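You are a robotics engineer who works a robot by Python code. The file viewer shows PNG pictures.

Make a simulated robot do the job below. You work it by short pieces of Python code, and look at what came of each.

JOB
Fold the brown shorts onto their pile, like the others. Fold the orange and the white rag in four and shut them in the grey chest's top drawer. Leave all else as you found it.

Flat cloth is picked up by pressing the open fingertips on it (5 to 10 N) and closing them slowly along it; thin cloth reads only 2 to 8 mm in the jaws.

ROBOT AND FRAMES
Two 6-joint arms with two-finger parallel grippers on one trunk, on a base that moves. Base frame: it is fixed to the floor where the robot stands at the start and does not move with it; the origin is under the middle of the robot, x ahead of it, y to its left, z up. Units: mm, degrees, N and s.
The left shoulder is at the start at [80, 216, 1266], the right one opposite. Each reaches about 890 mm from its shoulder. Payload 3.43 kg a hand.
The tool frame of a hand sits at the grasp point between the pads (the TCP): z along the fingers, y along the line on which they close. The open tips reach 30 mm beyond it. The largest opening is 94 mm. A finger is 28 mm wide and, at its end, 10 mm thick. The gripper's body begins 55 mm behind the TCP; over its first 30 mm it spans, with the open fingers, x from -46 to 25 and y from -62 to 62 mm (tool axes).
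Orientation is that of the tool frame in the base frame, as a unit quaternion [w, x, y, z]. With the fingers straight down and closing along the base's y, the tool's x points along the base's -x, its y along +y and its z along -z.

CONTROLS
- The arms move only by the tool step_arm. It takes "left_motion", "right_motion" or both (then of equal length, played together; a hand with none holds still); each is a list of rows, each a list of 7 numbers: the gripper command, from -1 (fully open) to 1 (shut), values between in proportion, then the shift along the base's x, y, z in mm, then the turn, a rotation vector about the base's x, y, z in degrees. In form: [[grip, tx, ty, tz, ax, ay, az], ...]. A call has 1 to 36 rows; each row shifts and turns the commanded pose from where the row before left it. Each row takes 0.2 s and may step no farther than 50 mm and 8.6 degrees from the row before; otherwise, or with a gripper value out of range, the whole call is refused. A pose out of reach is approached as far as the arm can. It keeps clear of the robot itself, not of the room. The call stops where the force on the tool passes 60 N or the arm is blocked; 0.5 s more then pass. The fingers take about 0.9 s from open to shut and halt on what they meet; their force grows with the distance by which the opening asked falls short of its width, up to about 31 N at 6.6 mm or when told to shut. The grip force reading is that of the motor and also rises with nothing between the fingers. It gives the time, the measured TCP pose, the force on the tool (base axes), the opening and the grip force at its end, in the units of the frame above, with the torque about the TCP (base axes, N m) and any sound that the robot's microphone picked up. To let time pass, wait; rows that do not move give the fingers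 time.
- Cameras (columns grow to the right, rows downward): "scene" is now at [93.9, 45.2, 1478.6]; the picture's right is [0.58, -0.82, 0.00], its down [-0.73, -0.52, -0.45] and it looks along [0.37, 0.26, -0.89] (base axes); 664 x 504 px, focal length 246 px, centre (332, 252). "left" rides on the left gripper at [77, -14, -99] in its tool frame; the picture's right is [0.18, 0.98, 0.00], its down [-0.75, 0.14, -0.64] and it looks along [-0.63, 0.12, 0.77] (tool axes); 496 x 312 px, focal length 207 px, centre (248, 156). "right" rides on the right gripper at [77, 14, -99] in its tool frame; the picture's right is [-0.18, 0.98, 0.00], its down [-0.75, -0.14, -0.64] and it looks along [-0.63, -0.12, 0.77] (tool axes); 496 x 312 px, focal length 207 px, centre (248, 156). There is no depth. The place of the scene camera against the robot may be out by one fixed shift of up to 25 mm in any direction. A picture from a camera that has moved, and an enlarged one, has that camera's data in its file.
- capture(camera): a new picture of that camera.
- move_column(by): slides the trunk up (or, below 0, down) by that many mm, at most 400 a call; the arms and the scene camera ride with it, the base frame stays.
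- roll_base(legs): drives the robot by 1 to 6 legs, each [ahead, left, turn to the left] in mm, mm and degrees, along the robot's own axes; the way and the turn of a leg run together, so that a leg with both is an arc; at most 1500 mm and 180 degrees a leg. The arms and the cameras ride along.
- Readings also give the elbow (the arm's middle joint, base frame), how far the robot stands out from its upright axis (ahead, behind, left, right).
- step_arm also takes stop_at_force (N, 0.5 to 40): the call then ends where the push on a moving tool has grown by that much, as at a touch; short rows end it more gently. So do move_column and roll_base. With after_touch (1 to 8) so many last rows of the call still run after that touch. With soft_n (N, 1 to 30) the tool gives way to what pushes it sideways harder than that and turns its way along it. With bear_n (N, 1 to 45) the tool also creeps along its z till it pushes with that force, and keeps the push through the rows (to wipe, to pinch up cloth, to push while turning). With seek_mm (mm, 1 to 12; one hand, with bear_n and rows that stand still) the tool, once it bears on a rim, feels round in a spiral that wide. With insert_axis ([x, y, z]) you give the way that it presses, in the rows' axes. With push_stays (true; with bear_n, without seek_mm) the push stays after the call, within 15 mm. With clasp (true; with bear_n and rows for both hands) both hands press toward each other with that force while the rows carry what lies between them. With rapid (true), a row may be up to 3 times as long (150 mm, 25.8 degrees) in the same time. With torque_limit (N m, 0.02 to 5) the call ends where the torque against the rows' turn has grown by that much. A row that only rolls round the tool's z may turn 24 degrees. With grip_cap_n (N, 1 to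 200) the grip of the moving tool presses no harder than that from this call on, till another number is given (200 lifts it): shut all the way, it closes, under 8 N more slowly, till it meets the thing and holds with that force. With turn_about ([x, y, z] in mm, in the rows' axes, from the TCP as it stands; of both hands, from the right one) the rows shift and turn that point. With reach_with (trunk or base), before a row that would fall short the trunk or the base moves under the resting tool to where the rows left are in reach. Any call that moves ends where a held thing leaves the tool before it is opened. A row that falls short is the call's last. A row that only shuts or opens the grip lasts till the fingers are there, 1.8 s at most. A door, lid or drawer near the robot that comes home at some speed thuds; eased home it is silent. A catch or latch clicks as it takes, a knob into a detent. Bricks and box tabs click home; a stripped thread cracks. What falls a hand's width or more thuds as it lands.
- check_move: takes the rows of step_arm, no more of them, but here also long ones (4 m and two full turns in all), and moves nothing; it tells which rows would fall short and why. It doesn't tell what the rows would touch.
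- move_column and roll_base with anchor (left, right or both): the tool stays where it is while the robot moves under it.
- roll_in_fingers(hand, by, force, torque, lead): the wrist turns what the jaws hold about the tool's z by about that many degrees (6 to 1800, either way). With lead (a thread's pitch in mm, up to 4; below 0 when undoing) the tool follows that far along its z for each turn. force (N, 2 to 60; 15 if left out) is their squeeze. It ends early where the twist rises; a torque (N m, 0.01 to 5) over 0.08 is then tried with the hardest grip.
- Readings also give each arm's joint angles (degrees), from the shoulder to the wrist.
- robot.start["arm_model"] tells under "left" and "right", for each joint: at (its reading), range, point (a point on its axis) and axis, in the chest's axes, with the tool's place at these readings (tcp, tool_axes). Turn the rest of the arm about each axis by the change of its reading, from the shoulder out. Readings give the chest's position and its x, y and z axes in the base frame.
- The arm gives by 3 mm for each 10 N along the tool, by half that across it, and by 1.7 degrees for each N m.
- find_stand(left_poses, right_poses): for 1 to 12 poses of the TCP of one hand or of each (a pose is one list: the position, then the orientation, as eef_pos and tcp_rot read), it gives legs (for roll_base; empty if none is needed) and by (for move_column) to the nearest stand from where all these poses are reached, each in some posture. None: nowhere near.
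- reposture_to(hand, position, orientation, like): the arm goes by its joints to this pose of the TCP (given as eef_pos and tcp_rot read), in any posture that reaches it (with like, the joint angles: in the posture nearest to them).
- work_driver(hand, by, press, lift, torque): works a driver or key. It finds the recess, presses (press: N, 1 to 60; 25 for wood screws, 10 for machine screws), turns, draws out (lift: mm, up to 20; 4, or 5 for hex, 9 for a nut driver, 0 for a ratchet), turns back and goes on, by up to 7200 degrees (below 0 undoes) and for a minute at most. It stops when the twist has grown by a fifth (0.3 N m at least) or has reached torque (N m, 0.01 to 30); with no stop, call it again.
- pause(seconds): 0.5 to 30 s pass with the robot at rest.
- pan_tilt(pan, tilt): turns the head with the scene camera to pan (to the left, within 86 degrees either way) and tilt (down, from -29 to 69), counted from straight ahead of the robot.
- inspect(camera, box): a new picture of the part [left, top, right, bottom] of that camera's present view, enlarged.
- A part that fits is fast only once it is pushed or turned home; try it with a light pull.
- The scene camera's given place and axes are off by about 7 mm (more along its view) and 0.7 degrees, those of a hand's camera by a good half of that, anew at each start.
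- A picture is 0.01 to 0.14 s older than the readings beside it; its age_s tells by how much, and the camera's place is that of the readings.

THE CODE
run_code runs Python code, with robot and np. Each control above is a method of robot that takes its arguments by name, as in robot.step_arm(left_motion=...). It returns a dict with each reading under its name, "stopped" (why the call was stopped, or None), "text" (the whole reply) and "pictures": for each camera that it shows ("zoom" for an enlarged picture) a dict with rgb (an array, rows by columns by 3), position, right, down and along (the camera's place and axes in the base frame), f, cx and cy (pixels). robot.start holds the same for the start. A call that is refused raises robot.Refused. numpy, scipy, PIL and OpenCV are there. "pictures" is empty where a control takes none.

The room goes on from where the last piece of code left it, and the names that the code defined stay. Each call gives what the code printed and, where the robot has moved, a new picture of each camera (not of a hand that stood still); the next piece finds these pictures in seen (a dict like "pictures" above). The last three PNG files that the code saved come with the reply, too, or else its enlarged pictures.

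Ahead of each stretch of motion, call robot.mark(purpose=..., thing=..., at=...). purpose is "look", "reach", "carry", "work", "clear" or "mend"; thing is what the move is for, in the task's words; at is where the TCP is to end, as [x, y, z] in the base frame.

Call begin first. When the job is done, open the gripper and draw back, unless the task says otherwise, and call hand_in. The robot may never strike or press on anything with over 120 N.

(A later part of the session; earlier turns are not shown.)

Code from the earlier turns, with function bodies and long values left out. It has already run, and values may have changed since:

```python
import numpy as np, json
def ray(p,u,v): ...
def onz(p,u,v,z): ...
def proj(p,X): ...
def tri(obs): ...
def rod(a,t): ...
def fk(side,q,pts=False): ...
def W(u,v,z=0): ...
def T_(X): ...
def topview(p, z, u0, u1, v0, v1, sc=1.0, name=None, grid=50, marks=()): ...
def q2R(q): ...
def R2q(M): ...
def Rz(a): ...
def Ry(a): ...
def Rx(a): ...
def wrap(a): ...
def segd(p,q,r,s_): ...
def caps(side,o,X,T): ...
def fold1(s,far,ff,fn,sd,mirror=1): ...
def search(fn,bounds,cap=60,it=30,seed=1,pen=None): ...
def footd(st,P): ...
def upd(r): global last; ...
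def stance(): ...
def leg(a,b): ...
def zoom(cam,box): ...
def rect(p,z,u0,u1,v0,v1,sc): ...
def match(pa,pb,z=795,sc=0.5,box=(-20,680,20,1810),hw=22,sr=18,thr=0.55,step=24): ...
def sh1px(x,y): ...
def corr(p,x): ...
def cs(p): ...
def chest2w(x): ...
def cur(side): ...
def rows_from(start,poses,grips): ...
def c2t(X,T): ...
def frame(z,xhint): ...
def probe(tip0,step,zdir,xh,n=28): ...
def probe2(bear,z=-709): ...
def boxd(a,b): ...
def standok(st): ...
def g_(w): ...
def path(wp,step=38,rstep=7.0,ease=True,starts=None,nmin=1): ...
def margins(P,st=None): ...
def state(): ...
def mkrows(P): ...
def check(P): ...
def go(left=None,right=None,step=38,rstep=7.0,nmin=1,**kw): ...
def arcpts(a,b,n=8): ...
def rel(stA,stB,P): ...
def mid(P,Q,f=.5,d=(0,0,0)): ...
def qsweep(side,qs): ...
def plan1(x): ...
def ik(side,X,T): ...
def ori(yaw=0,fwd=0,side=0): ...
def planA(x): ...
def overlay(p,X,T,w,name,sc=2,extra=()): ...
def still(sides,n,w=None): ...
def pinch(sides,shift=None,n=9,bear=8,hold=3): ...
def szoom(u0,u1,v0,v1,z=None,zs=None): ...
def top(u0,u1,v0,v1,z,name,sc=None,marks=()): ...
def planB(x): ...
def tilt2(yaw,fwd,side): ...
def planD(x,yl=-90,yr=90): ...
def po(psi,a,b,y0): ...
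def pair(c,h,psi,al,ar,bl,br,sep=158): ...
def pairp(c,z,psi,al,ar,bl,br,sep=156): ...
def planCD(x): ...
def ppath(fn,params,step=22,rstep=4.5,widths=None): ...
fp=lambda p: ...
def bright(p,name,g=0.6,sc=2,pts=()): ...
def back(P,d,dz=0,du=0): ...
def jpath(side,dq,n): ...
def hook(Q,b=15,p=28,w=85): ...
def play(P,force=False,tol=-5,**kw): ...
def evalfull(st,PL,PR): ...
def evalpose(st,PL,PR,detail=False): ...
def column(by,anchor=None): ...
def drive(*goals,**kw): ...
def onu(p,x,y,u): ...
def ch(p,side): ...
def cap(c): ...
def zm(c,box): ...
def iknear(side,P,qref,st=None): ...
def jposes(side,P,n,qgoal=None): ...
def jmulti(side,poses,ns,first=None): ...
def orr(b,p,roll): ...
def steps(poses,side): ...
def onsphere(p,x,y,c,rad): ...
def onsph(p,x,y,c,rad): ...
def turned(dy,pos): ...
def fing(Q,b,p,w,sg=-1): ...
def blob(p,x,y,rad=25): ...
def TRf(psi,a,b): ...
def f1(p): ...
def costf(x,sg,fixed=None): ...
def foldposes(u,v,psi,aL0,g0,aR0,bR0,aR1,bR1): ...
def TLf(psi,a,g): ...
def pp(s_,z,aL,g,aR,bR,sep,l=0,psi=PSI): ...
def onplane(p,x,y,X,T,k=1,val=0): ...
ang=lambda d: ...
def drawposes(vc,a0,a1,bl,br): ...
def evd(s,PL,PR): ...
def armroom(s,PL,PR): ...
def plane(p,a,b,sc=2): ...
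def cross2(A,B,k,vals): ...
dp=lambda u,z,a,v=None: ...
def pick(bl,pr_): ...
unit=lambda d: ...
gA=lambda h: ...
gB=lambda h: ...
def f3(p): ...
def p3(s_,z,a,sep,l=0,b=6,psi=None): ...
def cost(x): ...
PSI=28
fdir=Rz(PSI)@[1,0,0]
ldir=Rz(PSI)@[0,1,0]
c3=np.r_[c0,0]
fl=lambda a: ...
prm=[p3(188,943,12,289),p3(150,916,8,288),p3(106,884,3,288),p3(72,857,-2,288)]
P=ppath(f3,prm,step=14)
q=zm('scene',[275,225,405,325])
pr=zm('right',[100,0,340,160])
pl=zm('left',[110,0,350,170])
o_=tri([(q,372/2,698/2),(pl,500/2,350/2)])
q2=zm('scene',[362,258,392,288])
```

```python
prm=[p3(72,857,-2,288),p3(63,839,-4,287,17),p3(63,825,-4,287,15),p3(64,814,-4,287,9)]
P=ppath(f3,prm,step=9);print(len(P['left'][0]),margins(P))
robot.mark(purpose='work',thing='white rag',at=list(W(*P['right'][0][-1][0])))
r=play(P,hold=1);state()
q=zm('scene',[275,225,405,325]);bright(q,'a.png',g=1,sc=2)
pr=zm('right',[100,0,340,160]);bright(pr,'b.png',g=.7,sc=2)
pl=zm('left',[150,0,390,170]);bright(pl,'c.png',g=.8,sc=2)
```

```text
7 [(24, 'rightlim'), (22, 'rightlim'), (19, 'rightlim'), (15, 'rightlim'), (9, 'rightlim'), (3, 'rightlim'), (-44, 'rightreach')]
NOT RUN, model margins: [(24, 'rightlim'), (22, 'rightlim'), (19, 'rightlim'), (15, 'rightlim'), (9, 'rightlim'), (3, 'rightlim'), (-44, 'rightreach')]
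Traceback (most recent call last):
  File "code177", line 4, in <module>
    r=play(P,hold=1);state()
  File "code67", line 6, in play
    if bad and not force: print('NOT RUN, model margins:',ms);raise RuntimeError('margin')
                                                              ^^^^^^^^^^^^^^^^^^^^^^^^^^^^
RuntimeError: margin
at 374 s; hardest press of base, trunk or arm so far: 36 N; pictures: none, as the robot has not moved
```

```python
r=column(-130,anchor='both');state()
P=ppath(f3,prm,step=9);print(len(P['left'][0]),margins(P))
r=play(P,hold=1);state()
q=zm('scene',[270,200,420,315]);bright(q,'a.png',g=1,sc=2)
pr=zm('right',[100,0,340,160]);bright(pr,'b.png',g=.7,sc=2)
pl=zm('left',[150,0,390,170]);bright(pl,'c.png',g=.8,sc=2)
```

```text
column None [-177.8 1376.3    6.3 1346.5]
left X [ 295.2 1562.9  886.9] z [0.01, -0.11, -0.99] y [0.88, 0.47, -0.04] F [3.4, -2.6, -1.1] w 1.6 gf 30.8 q [  -8.   12.    0.  102.    7. -112.  -57.]
right X [ 433.3 1301.5  886. ] z [-0.08, 0.08, -0.99] y [0.88, 0.47, -0.04] F [2.4, 0.4, 3.7] w 1.9 gf 30.9 q [  -6.   31.    0.   72.    5. -106.   76.]
7 [(8, 'leftlim'), (8, 'leftlim'), (10, 'leftlim'), (14, 'leftlim'), (19, 'leftlim'), (23, 'leftlim'), (25, 'leftlim')]
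{"left joints allow a turn about the tool's z of": [110.0, -230.0], "right joints allow a turn about the tool's z of": [90.0, -240.0], 'hardest press of base, trunk or arm so far': '36 N', 'stops so far': 1}
left X [ 284.5 1566.5  843. ] z [-0.01, -0.12, -0.99] y [0.88, 0.47, -0.06] F [2.4, -0.9, 1.7] w 1.6 gf 31.6 q [  -7.    9.    0.   97.    7. -106.  -59.]
right X [ 423.3 1307.4  844.6] z [-0.11, 0.06, -0.99] y [0.88, 0.46, -0.06] F [3.2, 0.1, 3.9] w 1.9 gf 30.5 q [  -7.   30.    0.   66.    5. -101.   76.]
at 379 s; hardest press of base, trunk or arm so far: 36 N; pictures: scene, right, left, a.png, b.png, c.png
```

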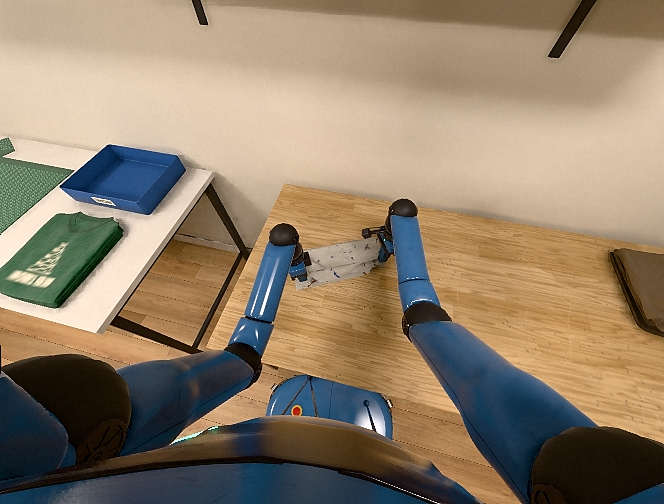

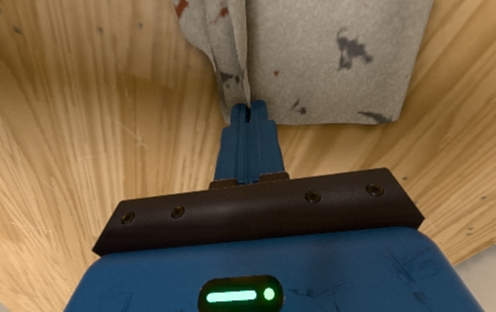

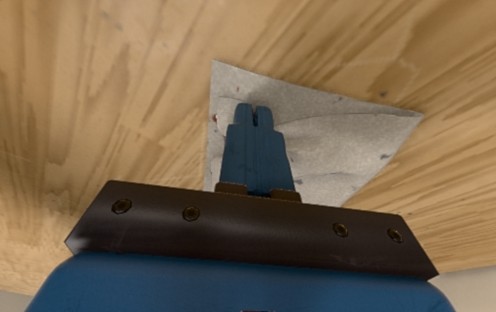

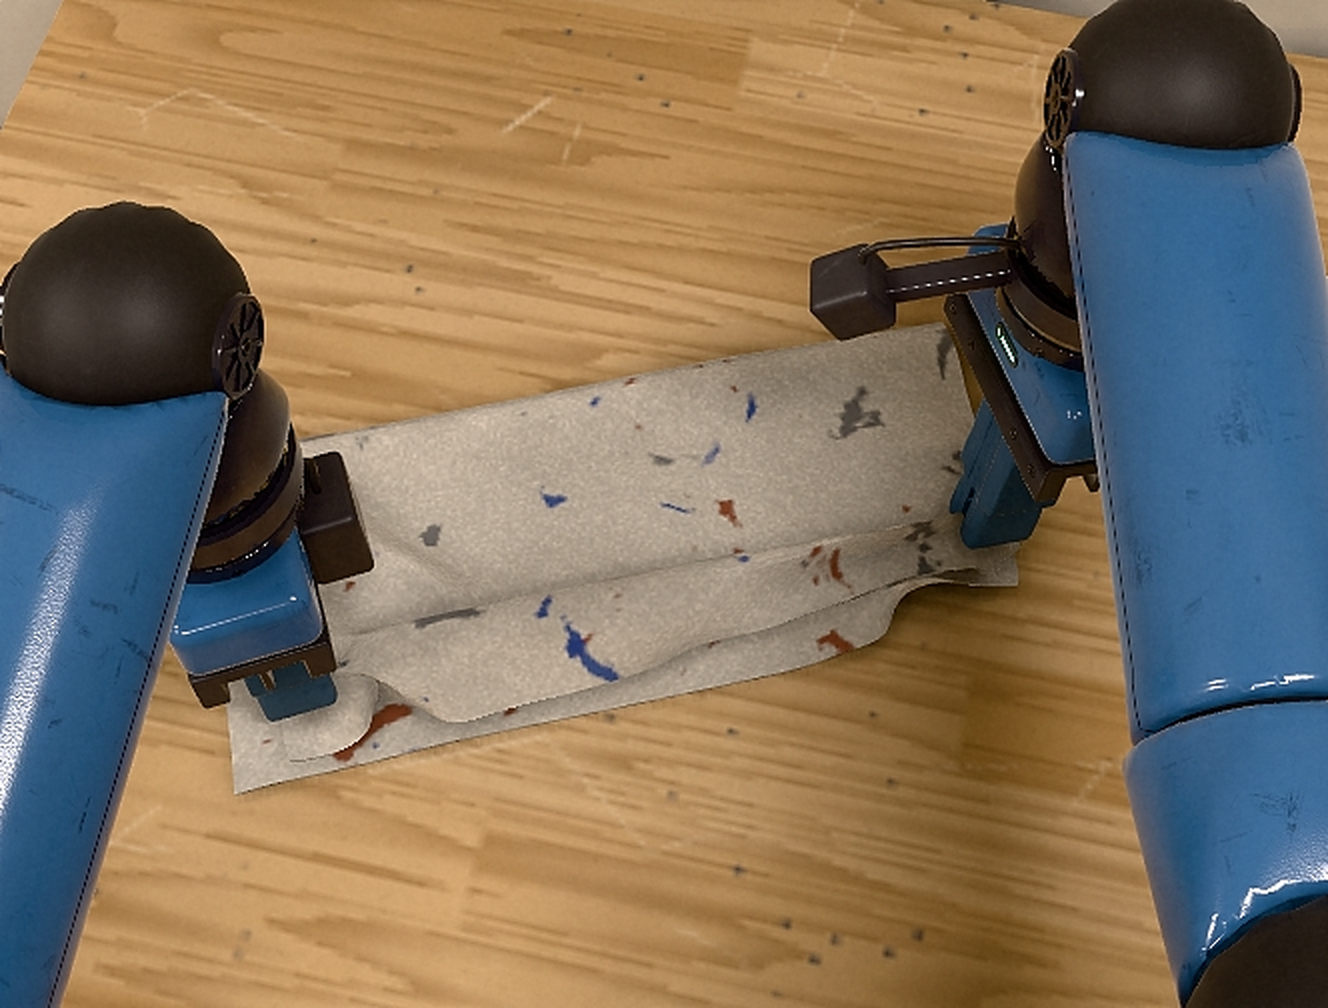

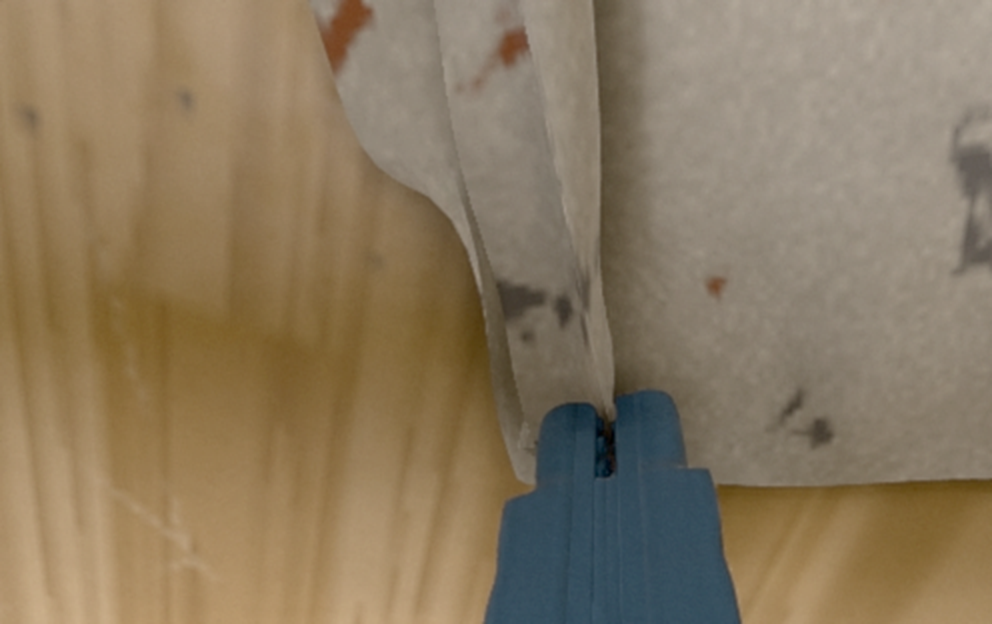

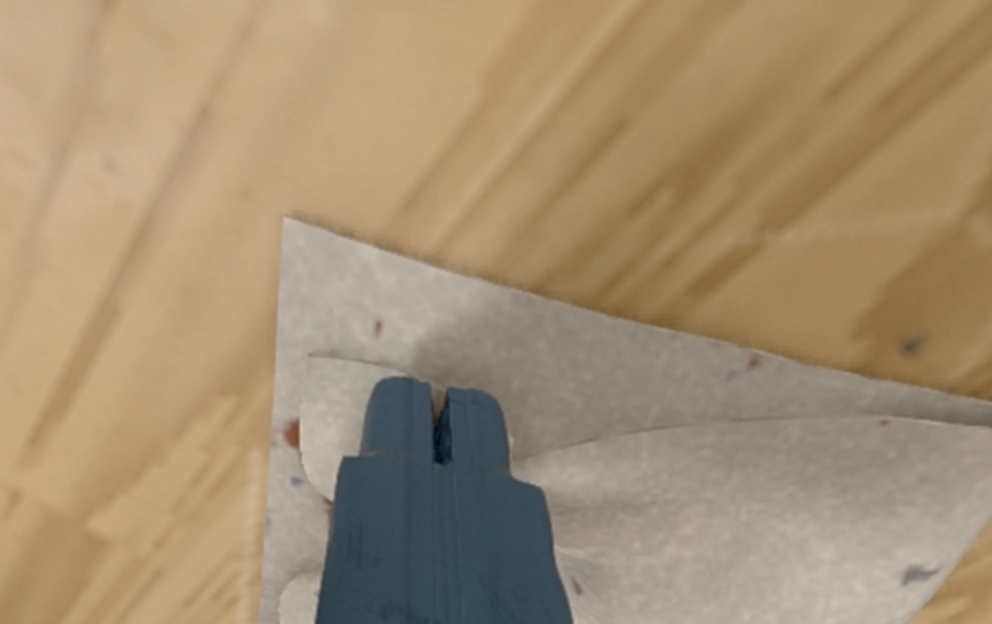

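```python
robot.mark(purpose='clear',thing='white rag',at=list(W(*f3(p3(62,870,8,300,9))[1][0])))
a_=f3(p3(59,813,-4,287,11));b_=f3(p3(58,814,-4,287,11));c_=f3(p3(58,835,-1,289,11));d_=f3(p3(75,880,12,310,9))
P2=path({'left':[(*c_[0],34),(*d_[0],40)],'right':[(*c_[1],34),(*d_[1],40)]},step=14,rstep=4,starts={'left':b_[0],'right':b_[1]})
P={s_:([mid(cur(s_),a_[i],.5),a_[i],b_[i],b_[i],b_[i]]+P2[s_][0],np.r_[0,0,34,34,34,np.full(len(P2[s_][0]),34.)]) for i,s_ in enumerate(('left','right'))}
print(margins(P))
r=play(P);state()
q=zm('scene',[270,200,420,315]);bright(q,'a.png',g=1,sc=2)
pr=zm('right',[100,0,400,190]);bright(pr,'b.png',g=.7,sc=2)
pl=zm('left',[110,0,390,190]);bright(pl,'c.png',g=.8,sc=2)
```

```text
[(26, 'leftlim'), (25, 'leftlim'), (25, 'leftlim'), (25, 'leftlim'), (25, 'leftlim'), (23, 'leftlim'), (20, 'leftlim'), (22, 'leftlim'), (24, 'leftlim'), (27, 'leftlim'), (28, 'leftlim')]
{"left joints allow a turn about the tool's z of": [110.0, -230.0], "right joints allow a turn about the tool's z of": [90.0, -240.0], 'hardest press of base, trunk or arm so far': '36 N', 'stops so far': 1}
left X [ 282.  1578.   909.5] z [0.23, 0.0, -0.97] y [0.87, 0.45, 0.2] F [0.6, -0.6, -1.5] w 33.6 gf 0.0 q [ -10.    4.    0.  115.   -1. -106.  -60.]
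right X [ 430.9 1298.5  908.5] z [0.13, 0.19, -0.97] y [0.87, 0.46, 0.21] F [3.9, -2.9, 3.8] w 33.8 gf 0.1 q [  -4.   23.    0.   88.    9. -101.   75.]
at 381 s; hardest press of base, trunk or arm so far: 36 N; pictures: scene, right, left, a.png, b.png, c.png
```

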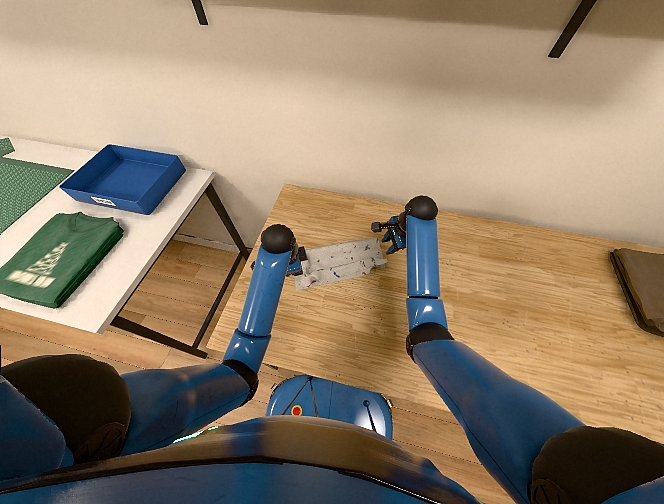

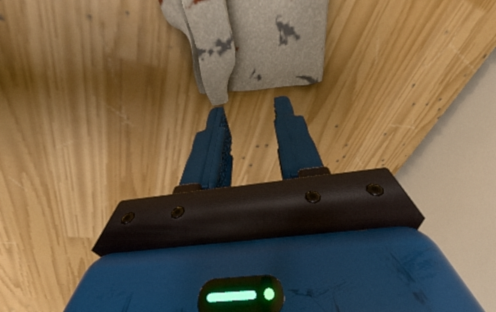

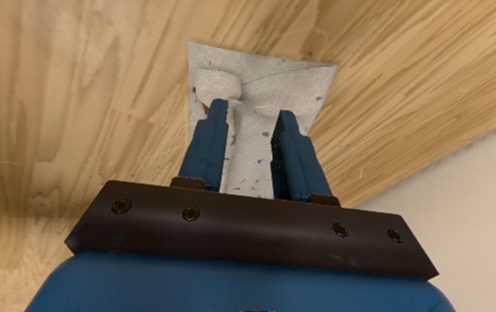

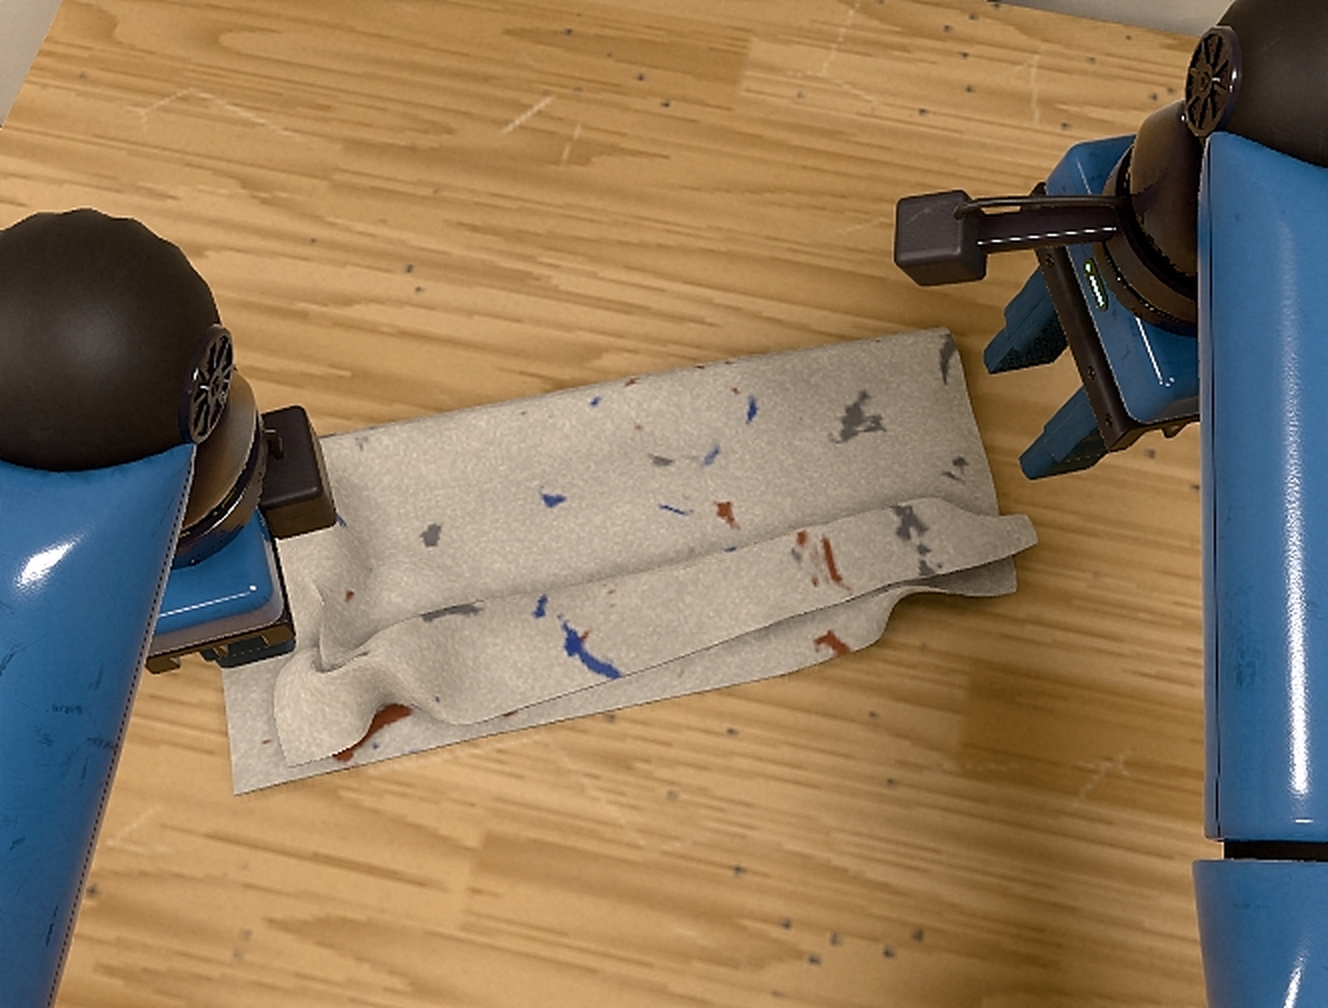

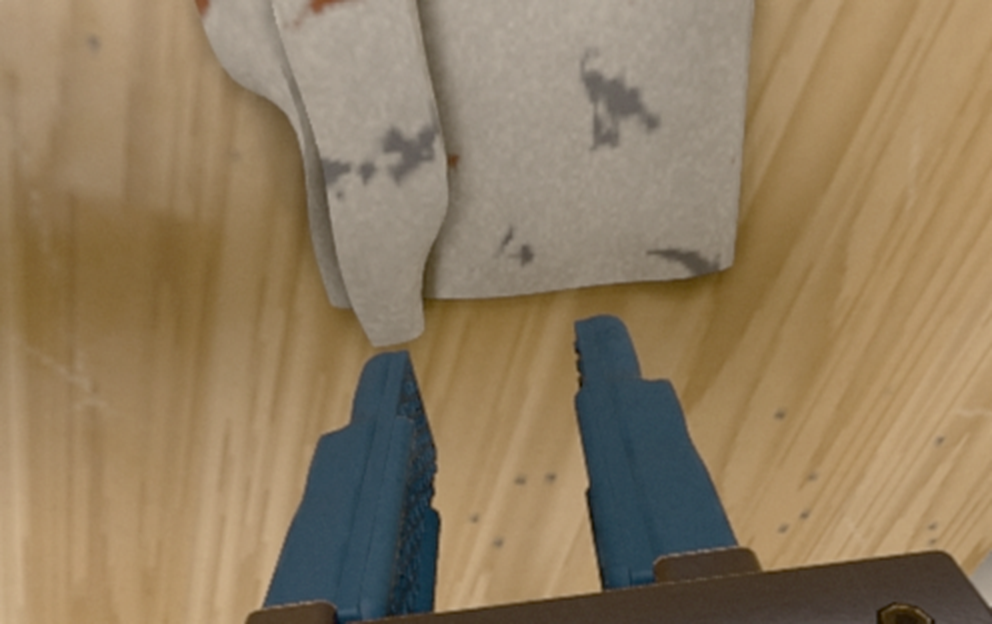

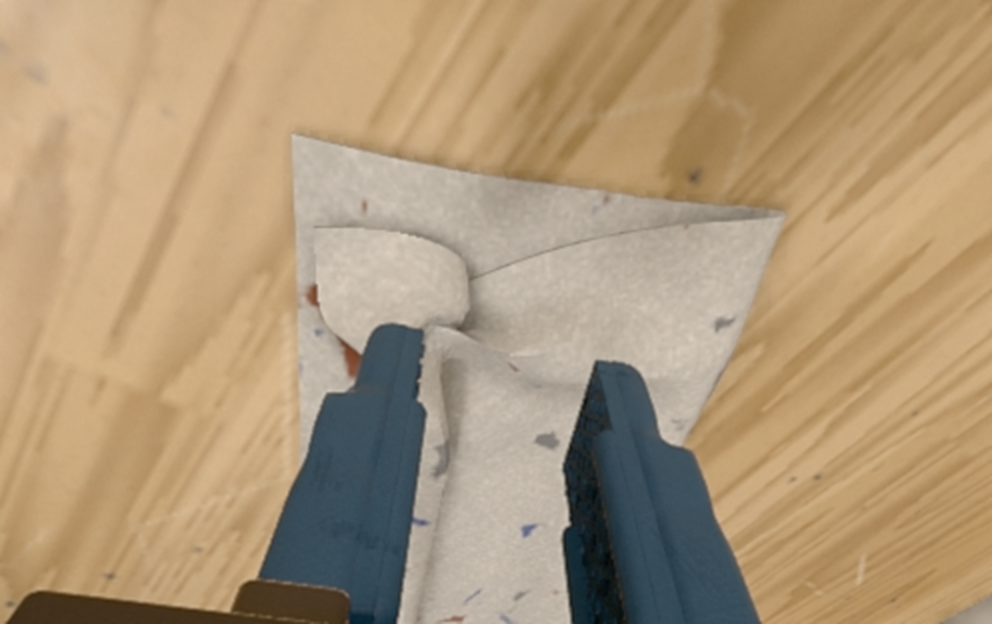

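```python
print('ridge',[fl(T_(onz(q,x/2,y/2,818))) for x,y in((330,665),(450,605),(700,555),(920,497),(1030,517))])
print('top edge',[fl(T_(onz(q,x/2,y/2,807))) for x,y in((290,765),(460,722),(700,652),(930,577),(1038,545))])
print('low edge',[fl(T_(onz(q,x/2,y/2,804))) for x,y in((235,793),(600,712),(870,645),(1016,592))])
print('pleat',[fl(T_(onz(q,x/2,y/2,815))) for x,y in((322,660),(320,590),(335,500))])
def tipP(side,f_,l_,z,b=8):
    T=po(PSI-90,0,b,-90 if side=='left' else 90);return c3+f_*fdir+l_*ldir+[0,0,z]-30*T[:,2],T
S0=(tipP('left',108,66,809),tipP('right',108,-78,809));S1=(tipP('left',12,132,809),tipP('right',12,-84,809))
print(evalfull(stance(),*S0),evalfull(stance(),*S1))
```

```text
ridge [(67, 148, 818), (81, 96, 818), (78, -7, 818), (81, -102, 818), (60, -143, 818)]
top edge [(35, 171, 807), (36, 103, 807), (41, 4, 807), (50, -97, 807), (53, -145, 807)]
low edge [(30, 194, 804), (27, 49, 804), (28, -64, 804), (36, -130, 804)]
pleat [(72, 150, 815), (103, 145, 815), (142, 130, 815)]
{'leftlim': np.float64(59.0), 'arms': np.float64(0.0), 'leftq': array([ -20.,   19.,    0.,   83.,   -5.,  -95., -140.]), 'rightq': array([-16.,  27.,   0.,  70.,   1., -89.,  -6.])} {'leftlim': np.float64(42.0), 'leftbody': np.float64(38.0), 'rightlim': np.float64(55.0), 'leftq': array([ -22.,    1.,    0.,  106.,   -6., -101., -138.]), 'rightq': array([-14.,  11.,   0.,  94.,   1., -97.,  -8.])}
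at 381 s; hardest press of base, trunk or arm so far: 36 N; pictures: none, as the robot has not moved
```

```python
S0=(tipP('left',110,72,808),tipP('right',110,-90,808));S1=(tipP('left',10,136,808),tipP('right',10,-92,808))
up_=lambda P,h:(P[0]+[0,0,h],P[1])
P=path({'left':[(*mid(cur('left'),up_(S0[0],45),.55),70),(*up_(S0[0],22),80),(*S0[0],80)],'right':[(*mid(cur('right'),up_(S0[1],45),.55),70),(*up_(S0[1],22),80),(*S0[1],80)]},step=16,rstep=7)
print(margins(P))
robot.mark(purpose='mend',thing='white rag: stroke the ridge flat',at=list(W(*S1[1][0])))
r=play(P,hold=1);state()
```

```text
[(27, 'leftlim'), (26, 'leftlim'), (26, 'leftlim'), (26, 'leftlim'), (26, 'leftlim'), (27, 'leftlim'), (28, 'leftlim'), (30, 'leftlim'), (32, 'leftlim'), (35, 'leftlim'), (39, 'leftlim'), (26, 'arms'), (18, 'arms'), (18, 'arms'), (18, 'arms')]
{"left joints allow a turn about the tool's z of": [30.0, -310.0], "right joints allow a turn about the tool's z of": [180.0, -160.0], 'hardest press of base, trunk or arm so far': '36 N', 'stops so far': 1}
left X [ 359.  1511.2  837.8] z [0.13, 0.06, -0.99] y [0.47, -0.88, 0.0] F [3.6, -1.3, -1.4] w 80.6 gf 0.0 q [ -19.   18.    0.   83.   -5.  -95. -140.]
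right X [ 435.8 1368.1  837.7] z [0.13, 0.06, -0.99] y [-0.47, 0.88, -0.0] F [1.2, -1.3, 1.9] w 80.9 gf 0.0 q [-14.  27.   0.  69.   1. -88.  -7.]
at 386 s; hardest press of base, trunk or arm so far: 36 N; pictures: scene, right, left
```

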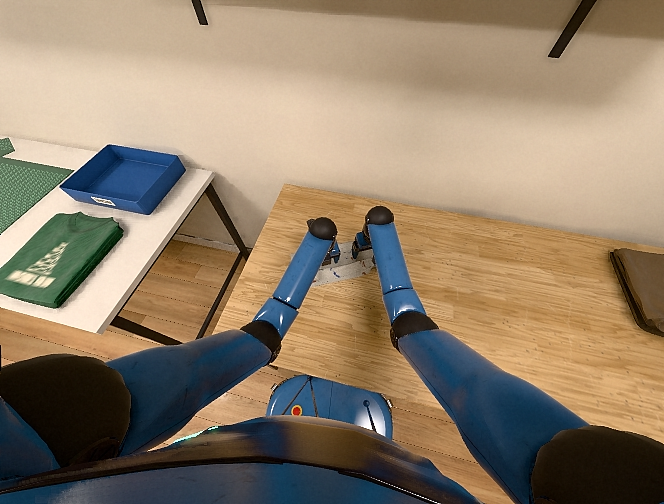

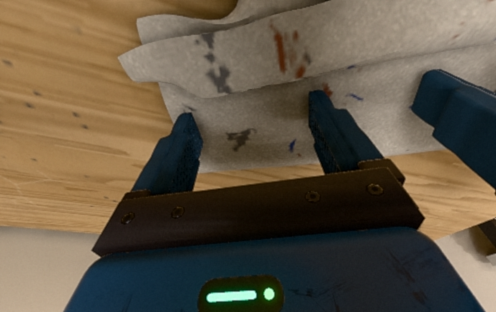

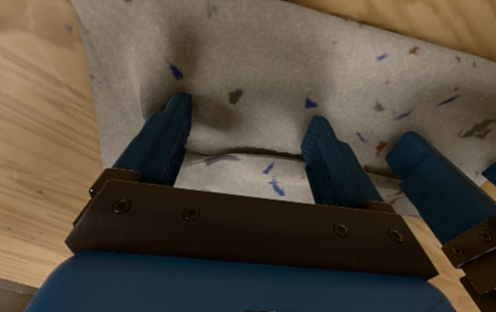

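```python
S1=(tipP('left',14,136,808),tipP('right',14,-92,808));S2=(tipP('left',5,142,850,12),tipP('right',5,-95,850,12))
P=path({'left':[(*mid(S0[0],S1[0],.9),80),(*up_(S1[0],3),80),(*S2[0],80)],'right':[(*mid(S0[1],S1[1],.9),80),(*up_(S1[1],3),80),(*S2[1],80)]},step=11)
print(margins(P))
r=play(P,hold=1);state()
q=zm('scene',[270,200,420,315]);bright(q,'a.png',g=1,sc=2)
```

```text
[(22, 'arms'), (28, 'arms'), (35, 'arms'), (41, 'arms'), (47, 'arms'), (48, 'leftlim'), (46, 'leftlim'), (43, 'leftbody'), (40, 'leftbody'), (39, 'leftbody'), (38, 'leftbody'), (38, 'leftbody'), (36, 'leftlim'), (31, 'leftlim'), (28, 'leftlim')]
{"left joints allow a turn about the tool's z of": [30.0, -310.0], "right joints allow a turn about the tool's z of": [180.0, -160.0], 'hardest press of base, trunk or arm so far': '36 N', 'stops so far': 1}
left X [ 232.8 1523.1  879.5] z [0.18, 0.1, -0.98] y [0.47, -0.88, 0.0] F [2.0, -1.2, -3.0] w 79.4 gf 0.0 q [ -23.   -2.    0.  116.   -9. -106. -138.]
right X [ 343.7 1313.4  880.1] z [0.18, 0.09, -0.98] y [-0.47, 0.88, -0.0] F [1.4, -0.2, 2.1] w 80.9 gf 0.0 q [ -12.    9.    0.  103.    2. -101.  -10.]
at 389 s; hardest press of base, trunk or arm so far: 36 N; pictures: scene, right, left, a.png
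```

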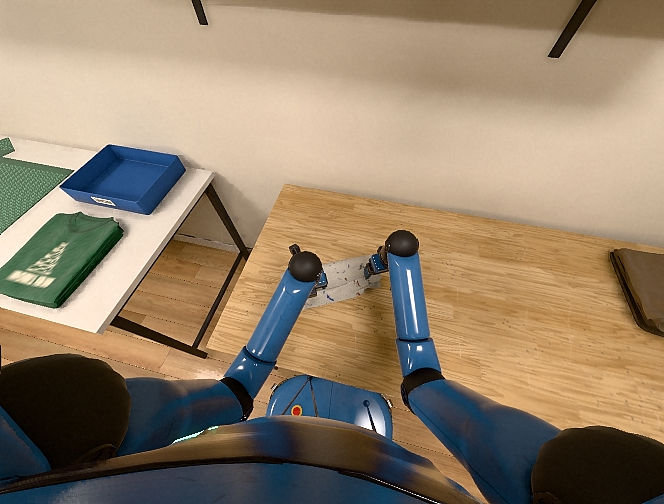

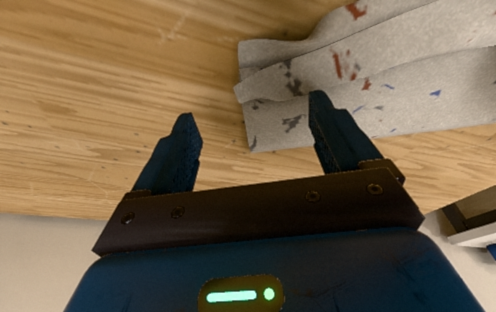

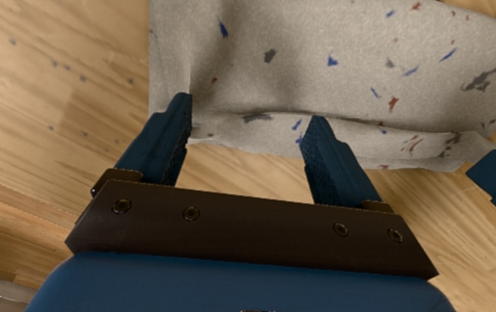

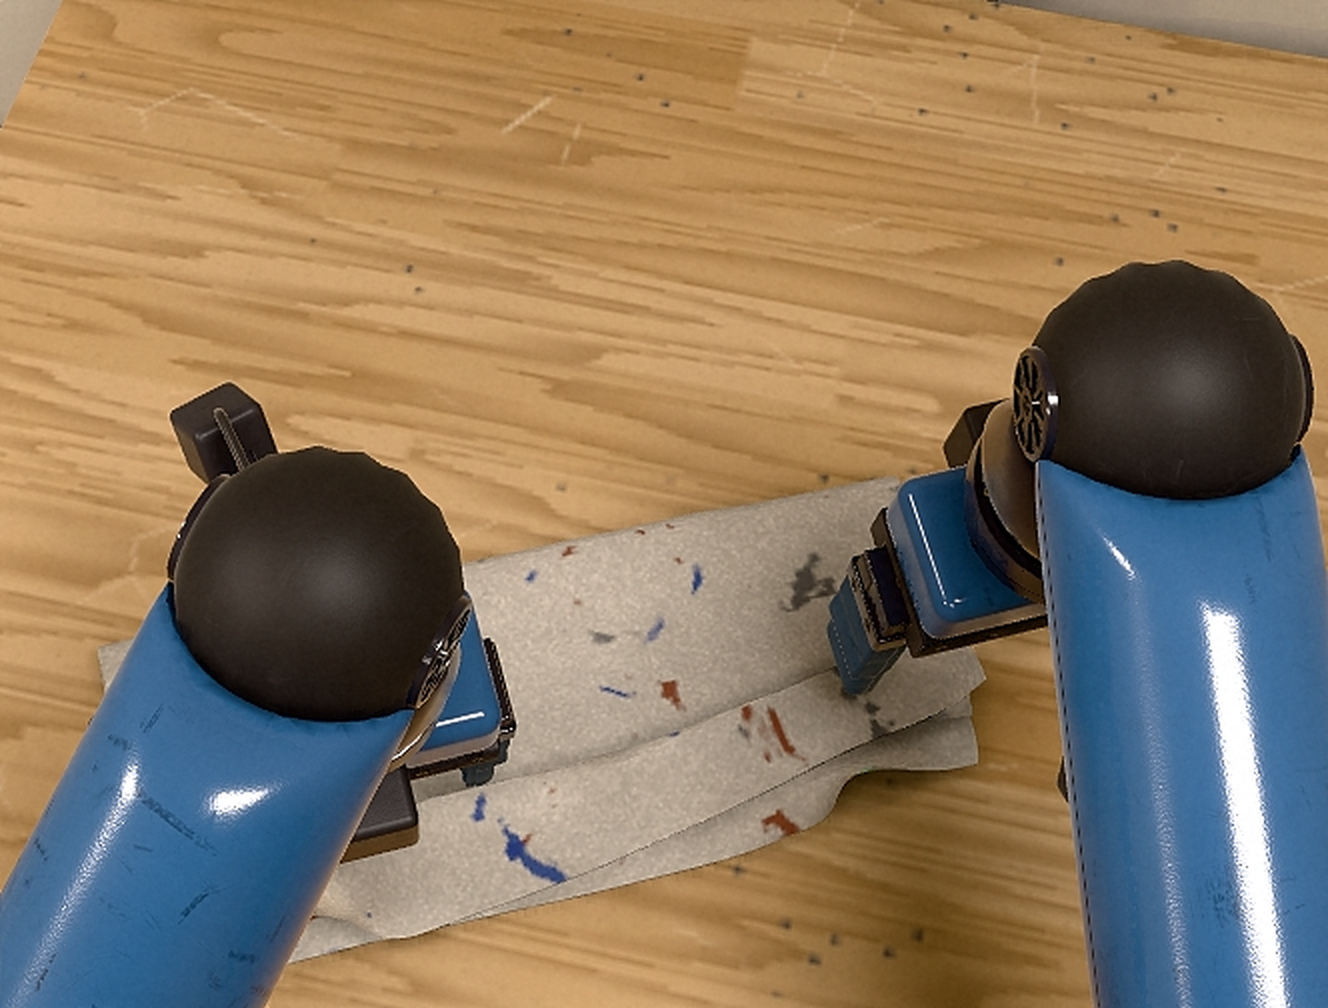

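```python
print('fold',[fl(T_(onz(q,x/2,y/2,807))) for x,y in((100,645),(470,562),(680,518),(897,478))])
print('low edge',[fl(T_(onz(q,x/2,y/2,804))) for x,y in((292,960),(560,897),(760,848),(977,763))])
print('top edge',[fl(T_(onz(q,x/2,y/2,807))) for x,y in((400,938),(565,880),(700,823),(850,750),(985,680))])
print('ridge',[fl(T_(onz(q,x/2,y/2,818))) for x,y in((420,800),(560,775),(680,728),(800,678))])
pr=cap('right');pl=cap('left');bright(pr,'a.png',g=.7,sc=3);bright(pl,'b.png',g=.8,sc=3)
print('right cam',[fl(T_(onz(pr,x,y,z))) for x,y,z in((238,41,804),(249,151,807),(233,88,815))])
```

```text
fold [(105, 235, 807), (104, 83, 807), (102, -7, 807), (98, -100, 807)]
low edge [(-41, 186, 804), (-42, 84, 804), (-43, 5, 804), (-31, -87, 804)]
top edge [(-44, 145, 807), (-37, 80, 807), (-29, 25, 807), (-15, -41, 807), (0, -102, 807)]
ridge [(3, 126, 818), (0, 72, 818), (7, 23, 818), (15, -29, 818)]
right cam [(-31, -97, 804), (91, -111, 807), (0, -108, 815)]
at 389 s; hardest press of base, trunk or arm so far: 36 N; pictures: a.png, b.png
```

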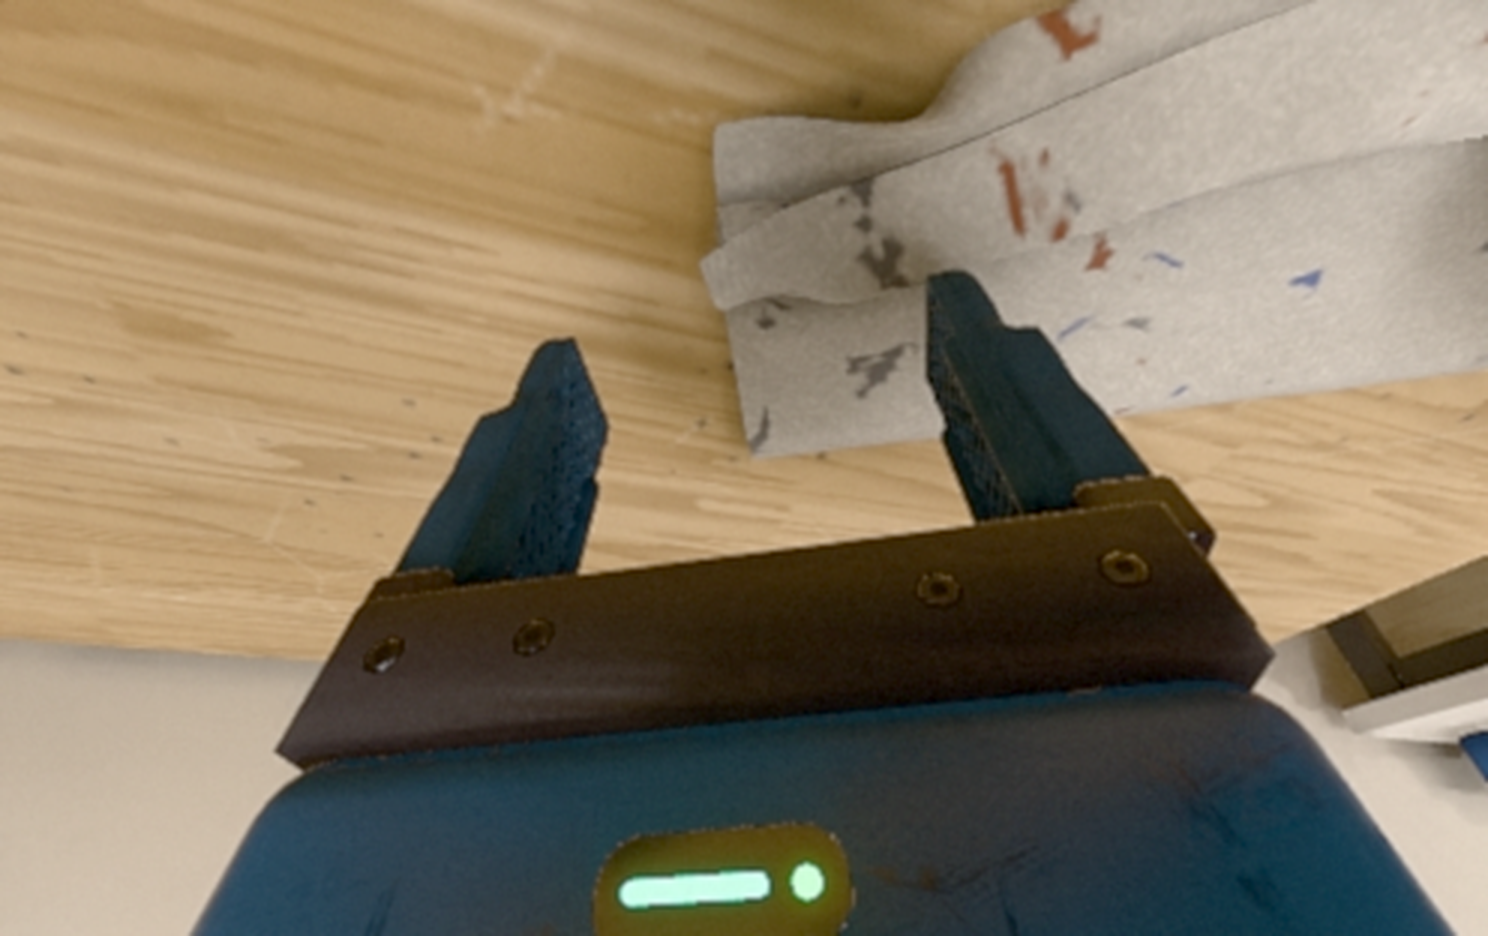

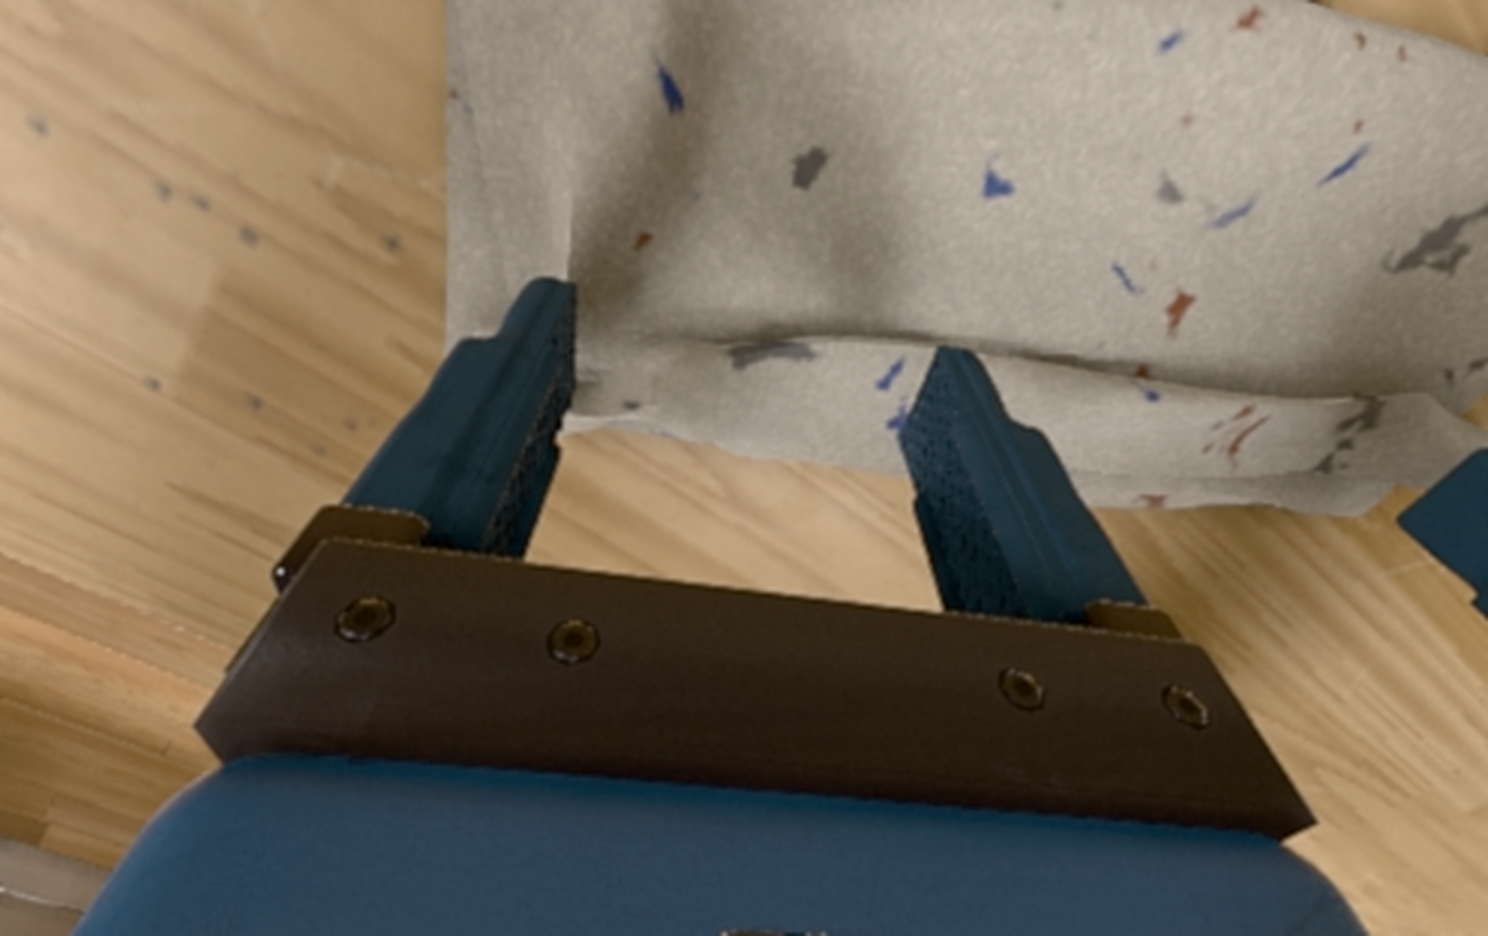

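```python
LC=71
st=stance()
for dz in (0,-30,-60):
    s=st+[0,0,0,dz]
    print(dz,evalfull(s,tipP('left',62,LC,806,-17),tipP('right',-16,LC,806,14)))
    print('  ',evalfull(s,tipP('left',99,LC,804,-3),tipP('right',-16,LC,806,14)))
```

```text
0 {'leftlim': np.float64(17.0), 'rightlim': np.float64(59.0), 'rightbody': np.float64(24.0), 'arms': np.float64(22.0), 'leftq': array([ -15.,   26.,    0.,   70.,   11., -109., -141.]), 'rightq': array([-36.,   4.,   0., 101.,  -4., -91.,  14.])}
   {'leftlim': np.float64(42.0), 'rightlim': np.float64(59.0), 'rightbody': np.float64(24.0), 'arms': np.float64(14.0), 'leftq': array([ -16.,   23.,    0.,   76.,    2., -101., -142.]), 'rightq': array([-36.,   4.,   0., 101.,  -4., -91.,  14.])}
-30 {'leftlim': np.float64(2.0), 'rightlim': np.float64(55.0), 'rightbody': np.float64(24.0), 'arms': np.float64(20.0), 'leftq': array([ -15.,   26.,    0.,   75.,   11., -114., -140.]), 'rightq': array([-36.,   5.,   0., 106.,  -4., -97.,  14.])}
   {'leftlim': np.float64(26.0), 'rightlim': np.float64(55.0), 'rightbody': np.float64(24.0), 'arms': np.float64(12.0), 'leftq': array([ -16.,   23.,    0.,   81.,    2., -106., -141.]), 'rightq': array([-36.,   5.,   0., 106.,  -4., -97.,  14.])}
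-60 {'leftlim': np.float64(-13.0), 'rightlim': np.float64(39.0), 'rightbody': np.float64(25.0), 'arms': np.float64(18.0), 'leftq': array([ -15.,   26.,    0.,   80.,   12., -119., -139.]), 'rightq': array([ -36.,    6.,    0.,  110.,   -4., -102.,   14.])}
   {'leftlim': np.float64(11.0), 'rightlim': np.float64(39.0), 'rightbody': np.float64(25.0), 'arms': np.float64(10.0), 'leftq': array([ -16.,   24.,    0.,   85.,    2., -111., -141.]), 'rightq': array([ -36.,    6.,    0.,  110.,   -4., -102.,   14.])}
at 389 s; hardest press of base, trunk or arm so far: 36 N; pictures: none, as the robot has not moved
```

```python
GL=tipP('left',62,LC,826,-17);GR=tipP('right',-17,LC,826,14)
P=path({'left':[(*tipP('left',60,115,850,-8),66),(*tipP('left',65,80,840,-17),56),(*GL,56)],'right':[(*tipP('right',-15,-25,850,14),66),(*tipP('right',-18,50,842,14),56),(*GR,56)]},step=20,rstep=5)
print(margins(P))
robot.mark(purpose='mend',thing='white rag: hold its edges and draw the ridge flat',at=list(W(*GR[0])))
r=play(P);state()
pr=cap('right');pl=cap('left')
overlay(pr,*tipP('right',-17,LC,807,14),56,'a.png',sc=3);overlay(pl,*tipP('left',62,LC,808,-17),56,'b.png',sc=3)
```

```text
[(23, 'leftlim'), (14, 'leftlim'), (6, 'leftlim'), (0, 'leftlim'), (-4, 'leftlim'), (-4, 'leftlim'), (-3, 'leftlim'), (-2, 'leftlim'), (3, 'leftlim'), (7, 'leftlim')]
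NOT RUN: left hand would fall short: row 5 (row 5: joint 5 at its end (1 is at the shoulder); short by 10.0 mm and 4.0 degrees; another posture of the arm reaches the last pose; with reach_with the robot looks for a place from which the rows are in reach) [(23, 'leftlim'), (14, 'leftlim'), (6, 'leftlim'), (0, 'leftlim'), (-4, 'leftlim'), (-4, 'leftlim'), (-3, 'leftlim'), (-2, 'leftlim'), (3, 'leftlim'), (7, 'leftlim')]
Traceback (most recent call last):
  File "code185", line 5, in <module>
    r=play(P);state()
  File "code67", line 7, in play
    return _play(P,**kw)
  File "code24", line 42, in play
    if 'fall short' in c and not force and 'no row' not in c.lower(): print('NOT RUN:',c,margins(P));raise RuntimeError('short')
                                                                                                     ^^^^^^^^^^^^^^^^^^^^^^^^^^^
RuntimeError: short
at 389 s; hardest press of base, trunk or arm so far: 36 N; pictures: scene
```

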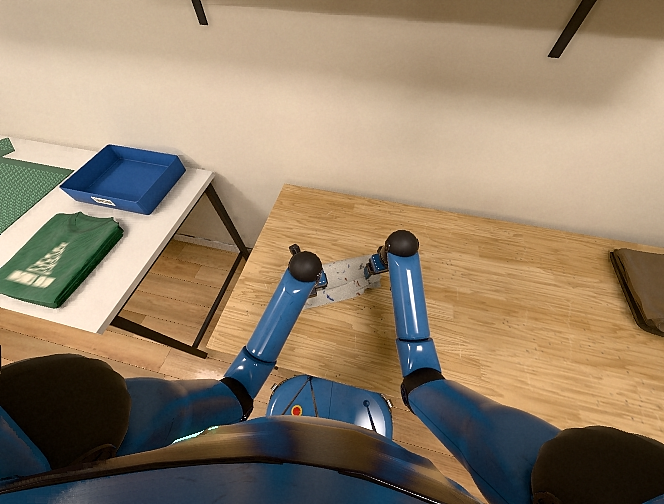

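```python
GL=tipP('left',64,LC,823,-14);GR=tipP('right',-17,LC,826,16)
P=path({'left':[(*tipP('left',62,118,840,0),66),(*tipP('left',70,82,830,-10),56),(*GL,56)],'right':[(*tipP('right',-15,-25,850,15),66),(*tipP('right',-19,48,840,16),56),(*GR,56)]},step=20,rstep=5)
print(margins(P))
r=play(P);state()
pr=cap('right');pl=cap('left')
overlay(pr,*tipP('right',-17,LC,807,16),56,'a.png',sc=3);overlay(pl,*tipP('left',64,LC,808,-14),56,'b.png',sc=3)
```

```text
[(26, 'leftlim'), (21, 'leftlim'), (18, 'leftlim'), (15, 'leftlim'), (13, 'leftlim'), (12, 'leftlim'), (12, 'leftlim'), (11, 'leftlim'), (12, 'leftlim')]
{"left joints allow a turn about the tool's z of": [30.0, -310.0], "right joints allow a turn about the tool's z of": [90.0, -180.0], 'hardest press of base, trunk or arm so far': '36 N', 'stops so far': 1}
left X [ 329.4 1494.6  851.9] z [-0.21, -0.11, -0.97] y [0.46, -0.89, 0.0] F [2.3, 0.2, -1.1] w 56.5 gf 0.0 q [ -16.   24.    0.   76.    9. -111. -141.]
right X [ 243.7 1449.1  854.4] z [0.24, 0.13, -0.96] y [-0.47, 0.88, 0.0] F [1.3, -1.3, 2.3] w 56.9 gf 0.1 q [-37.   3.   0. 106.  -4. -93.  14.]
at 391 s; hardest press of base, trunk or arm so far: 36 N; pictures: scene, right, left, a.png, b.png
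```

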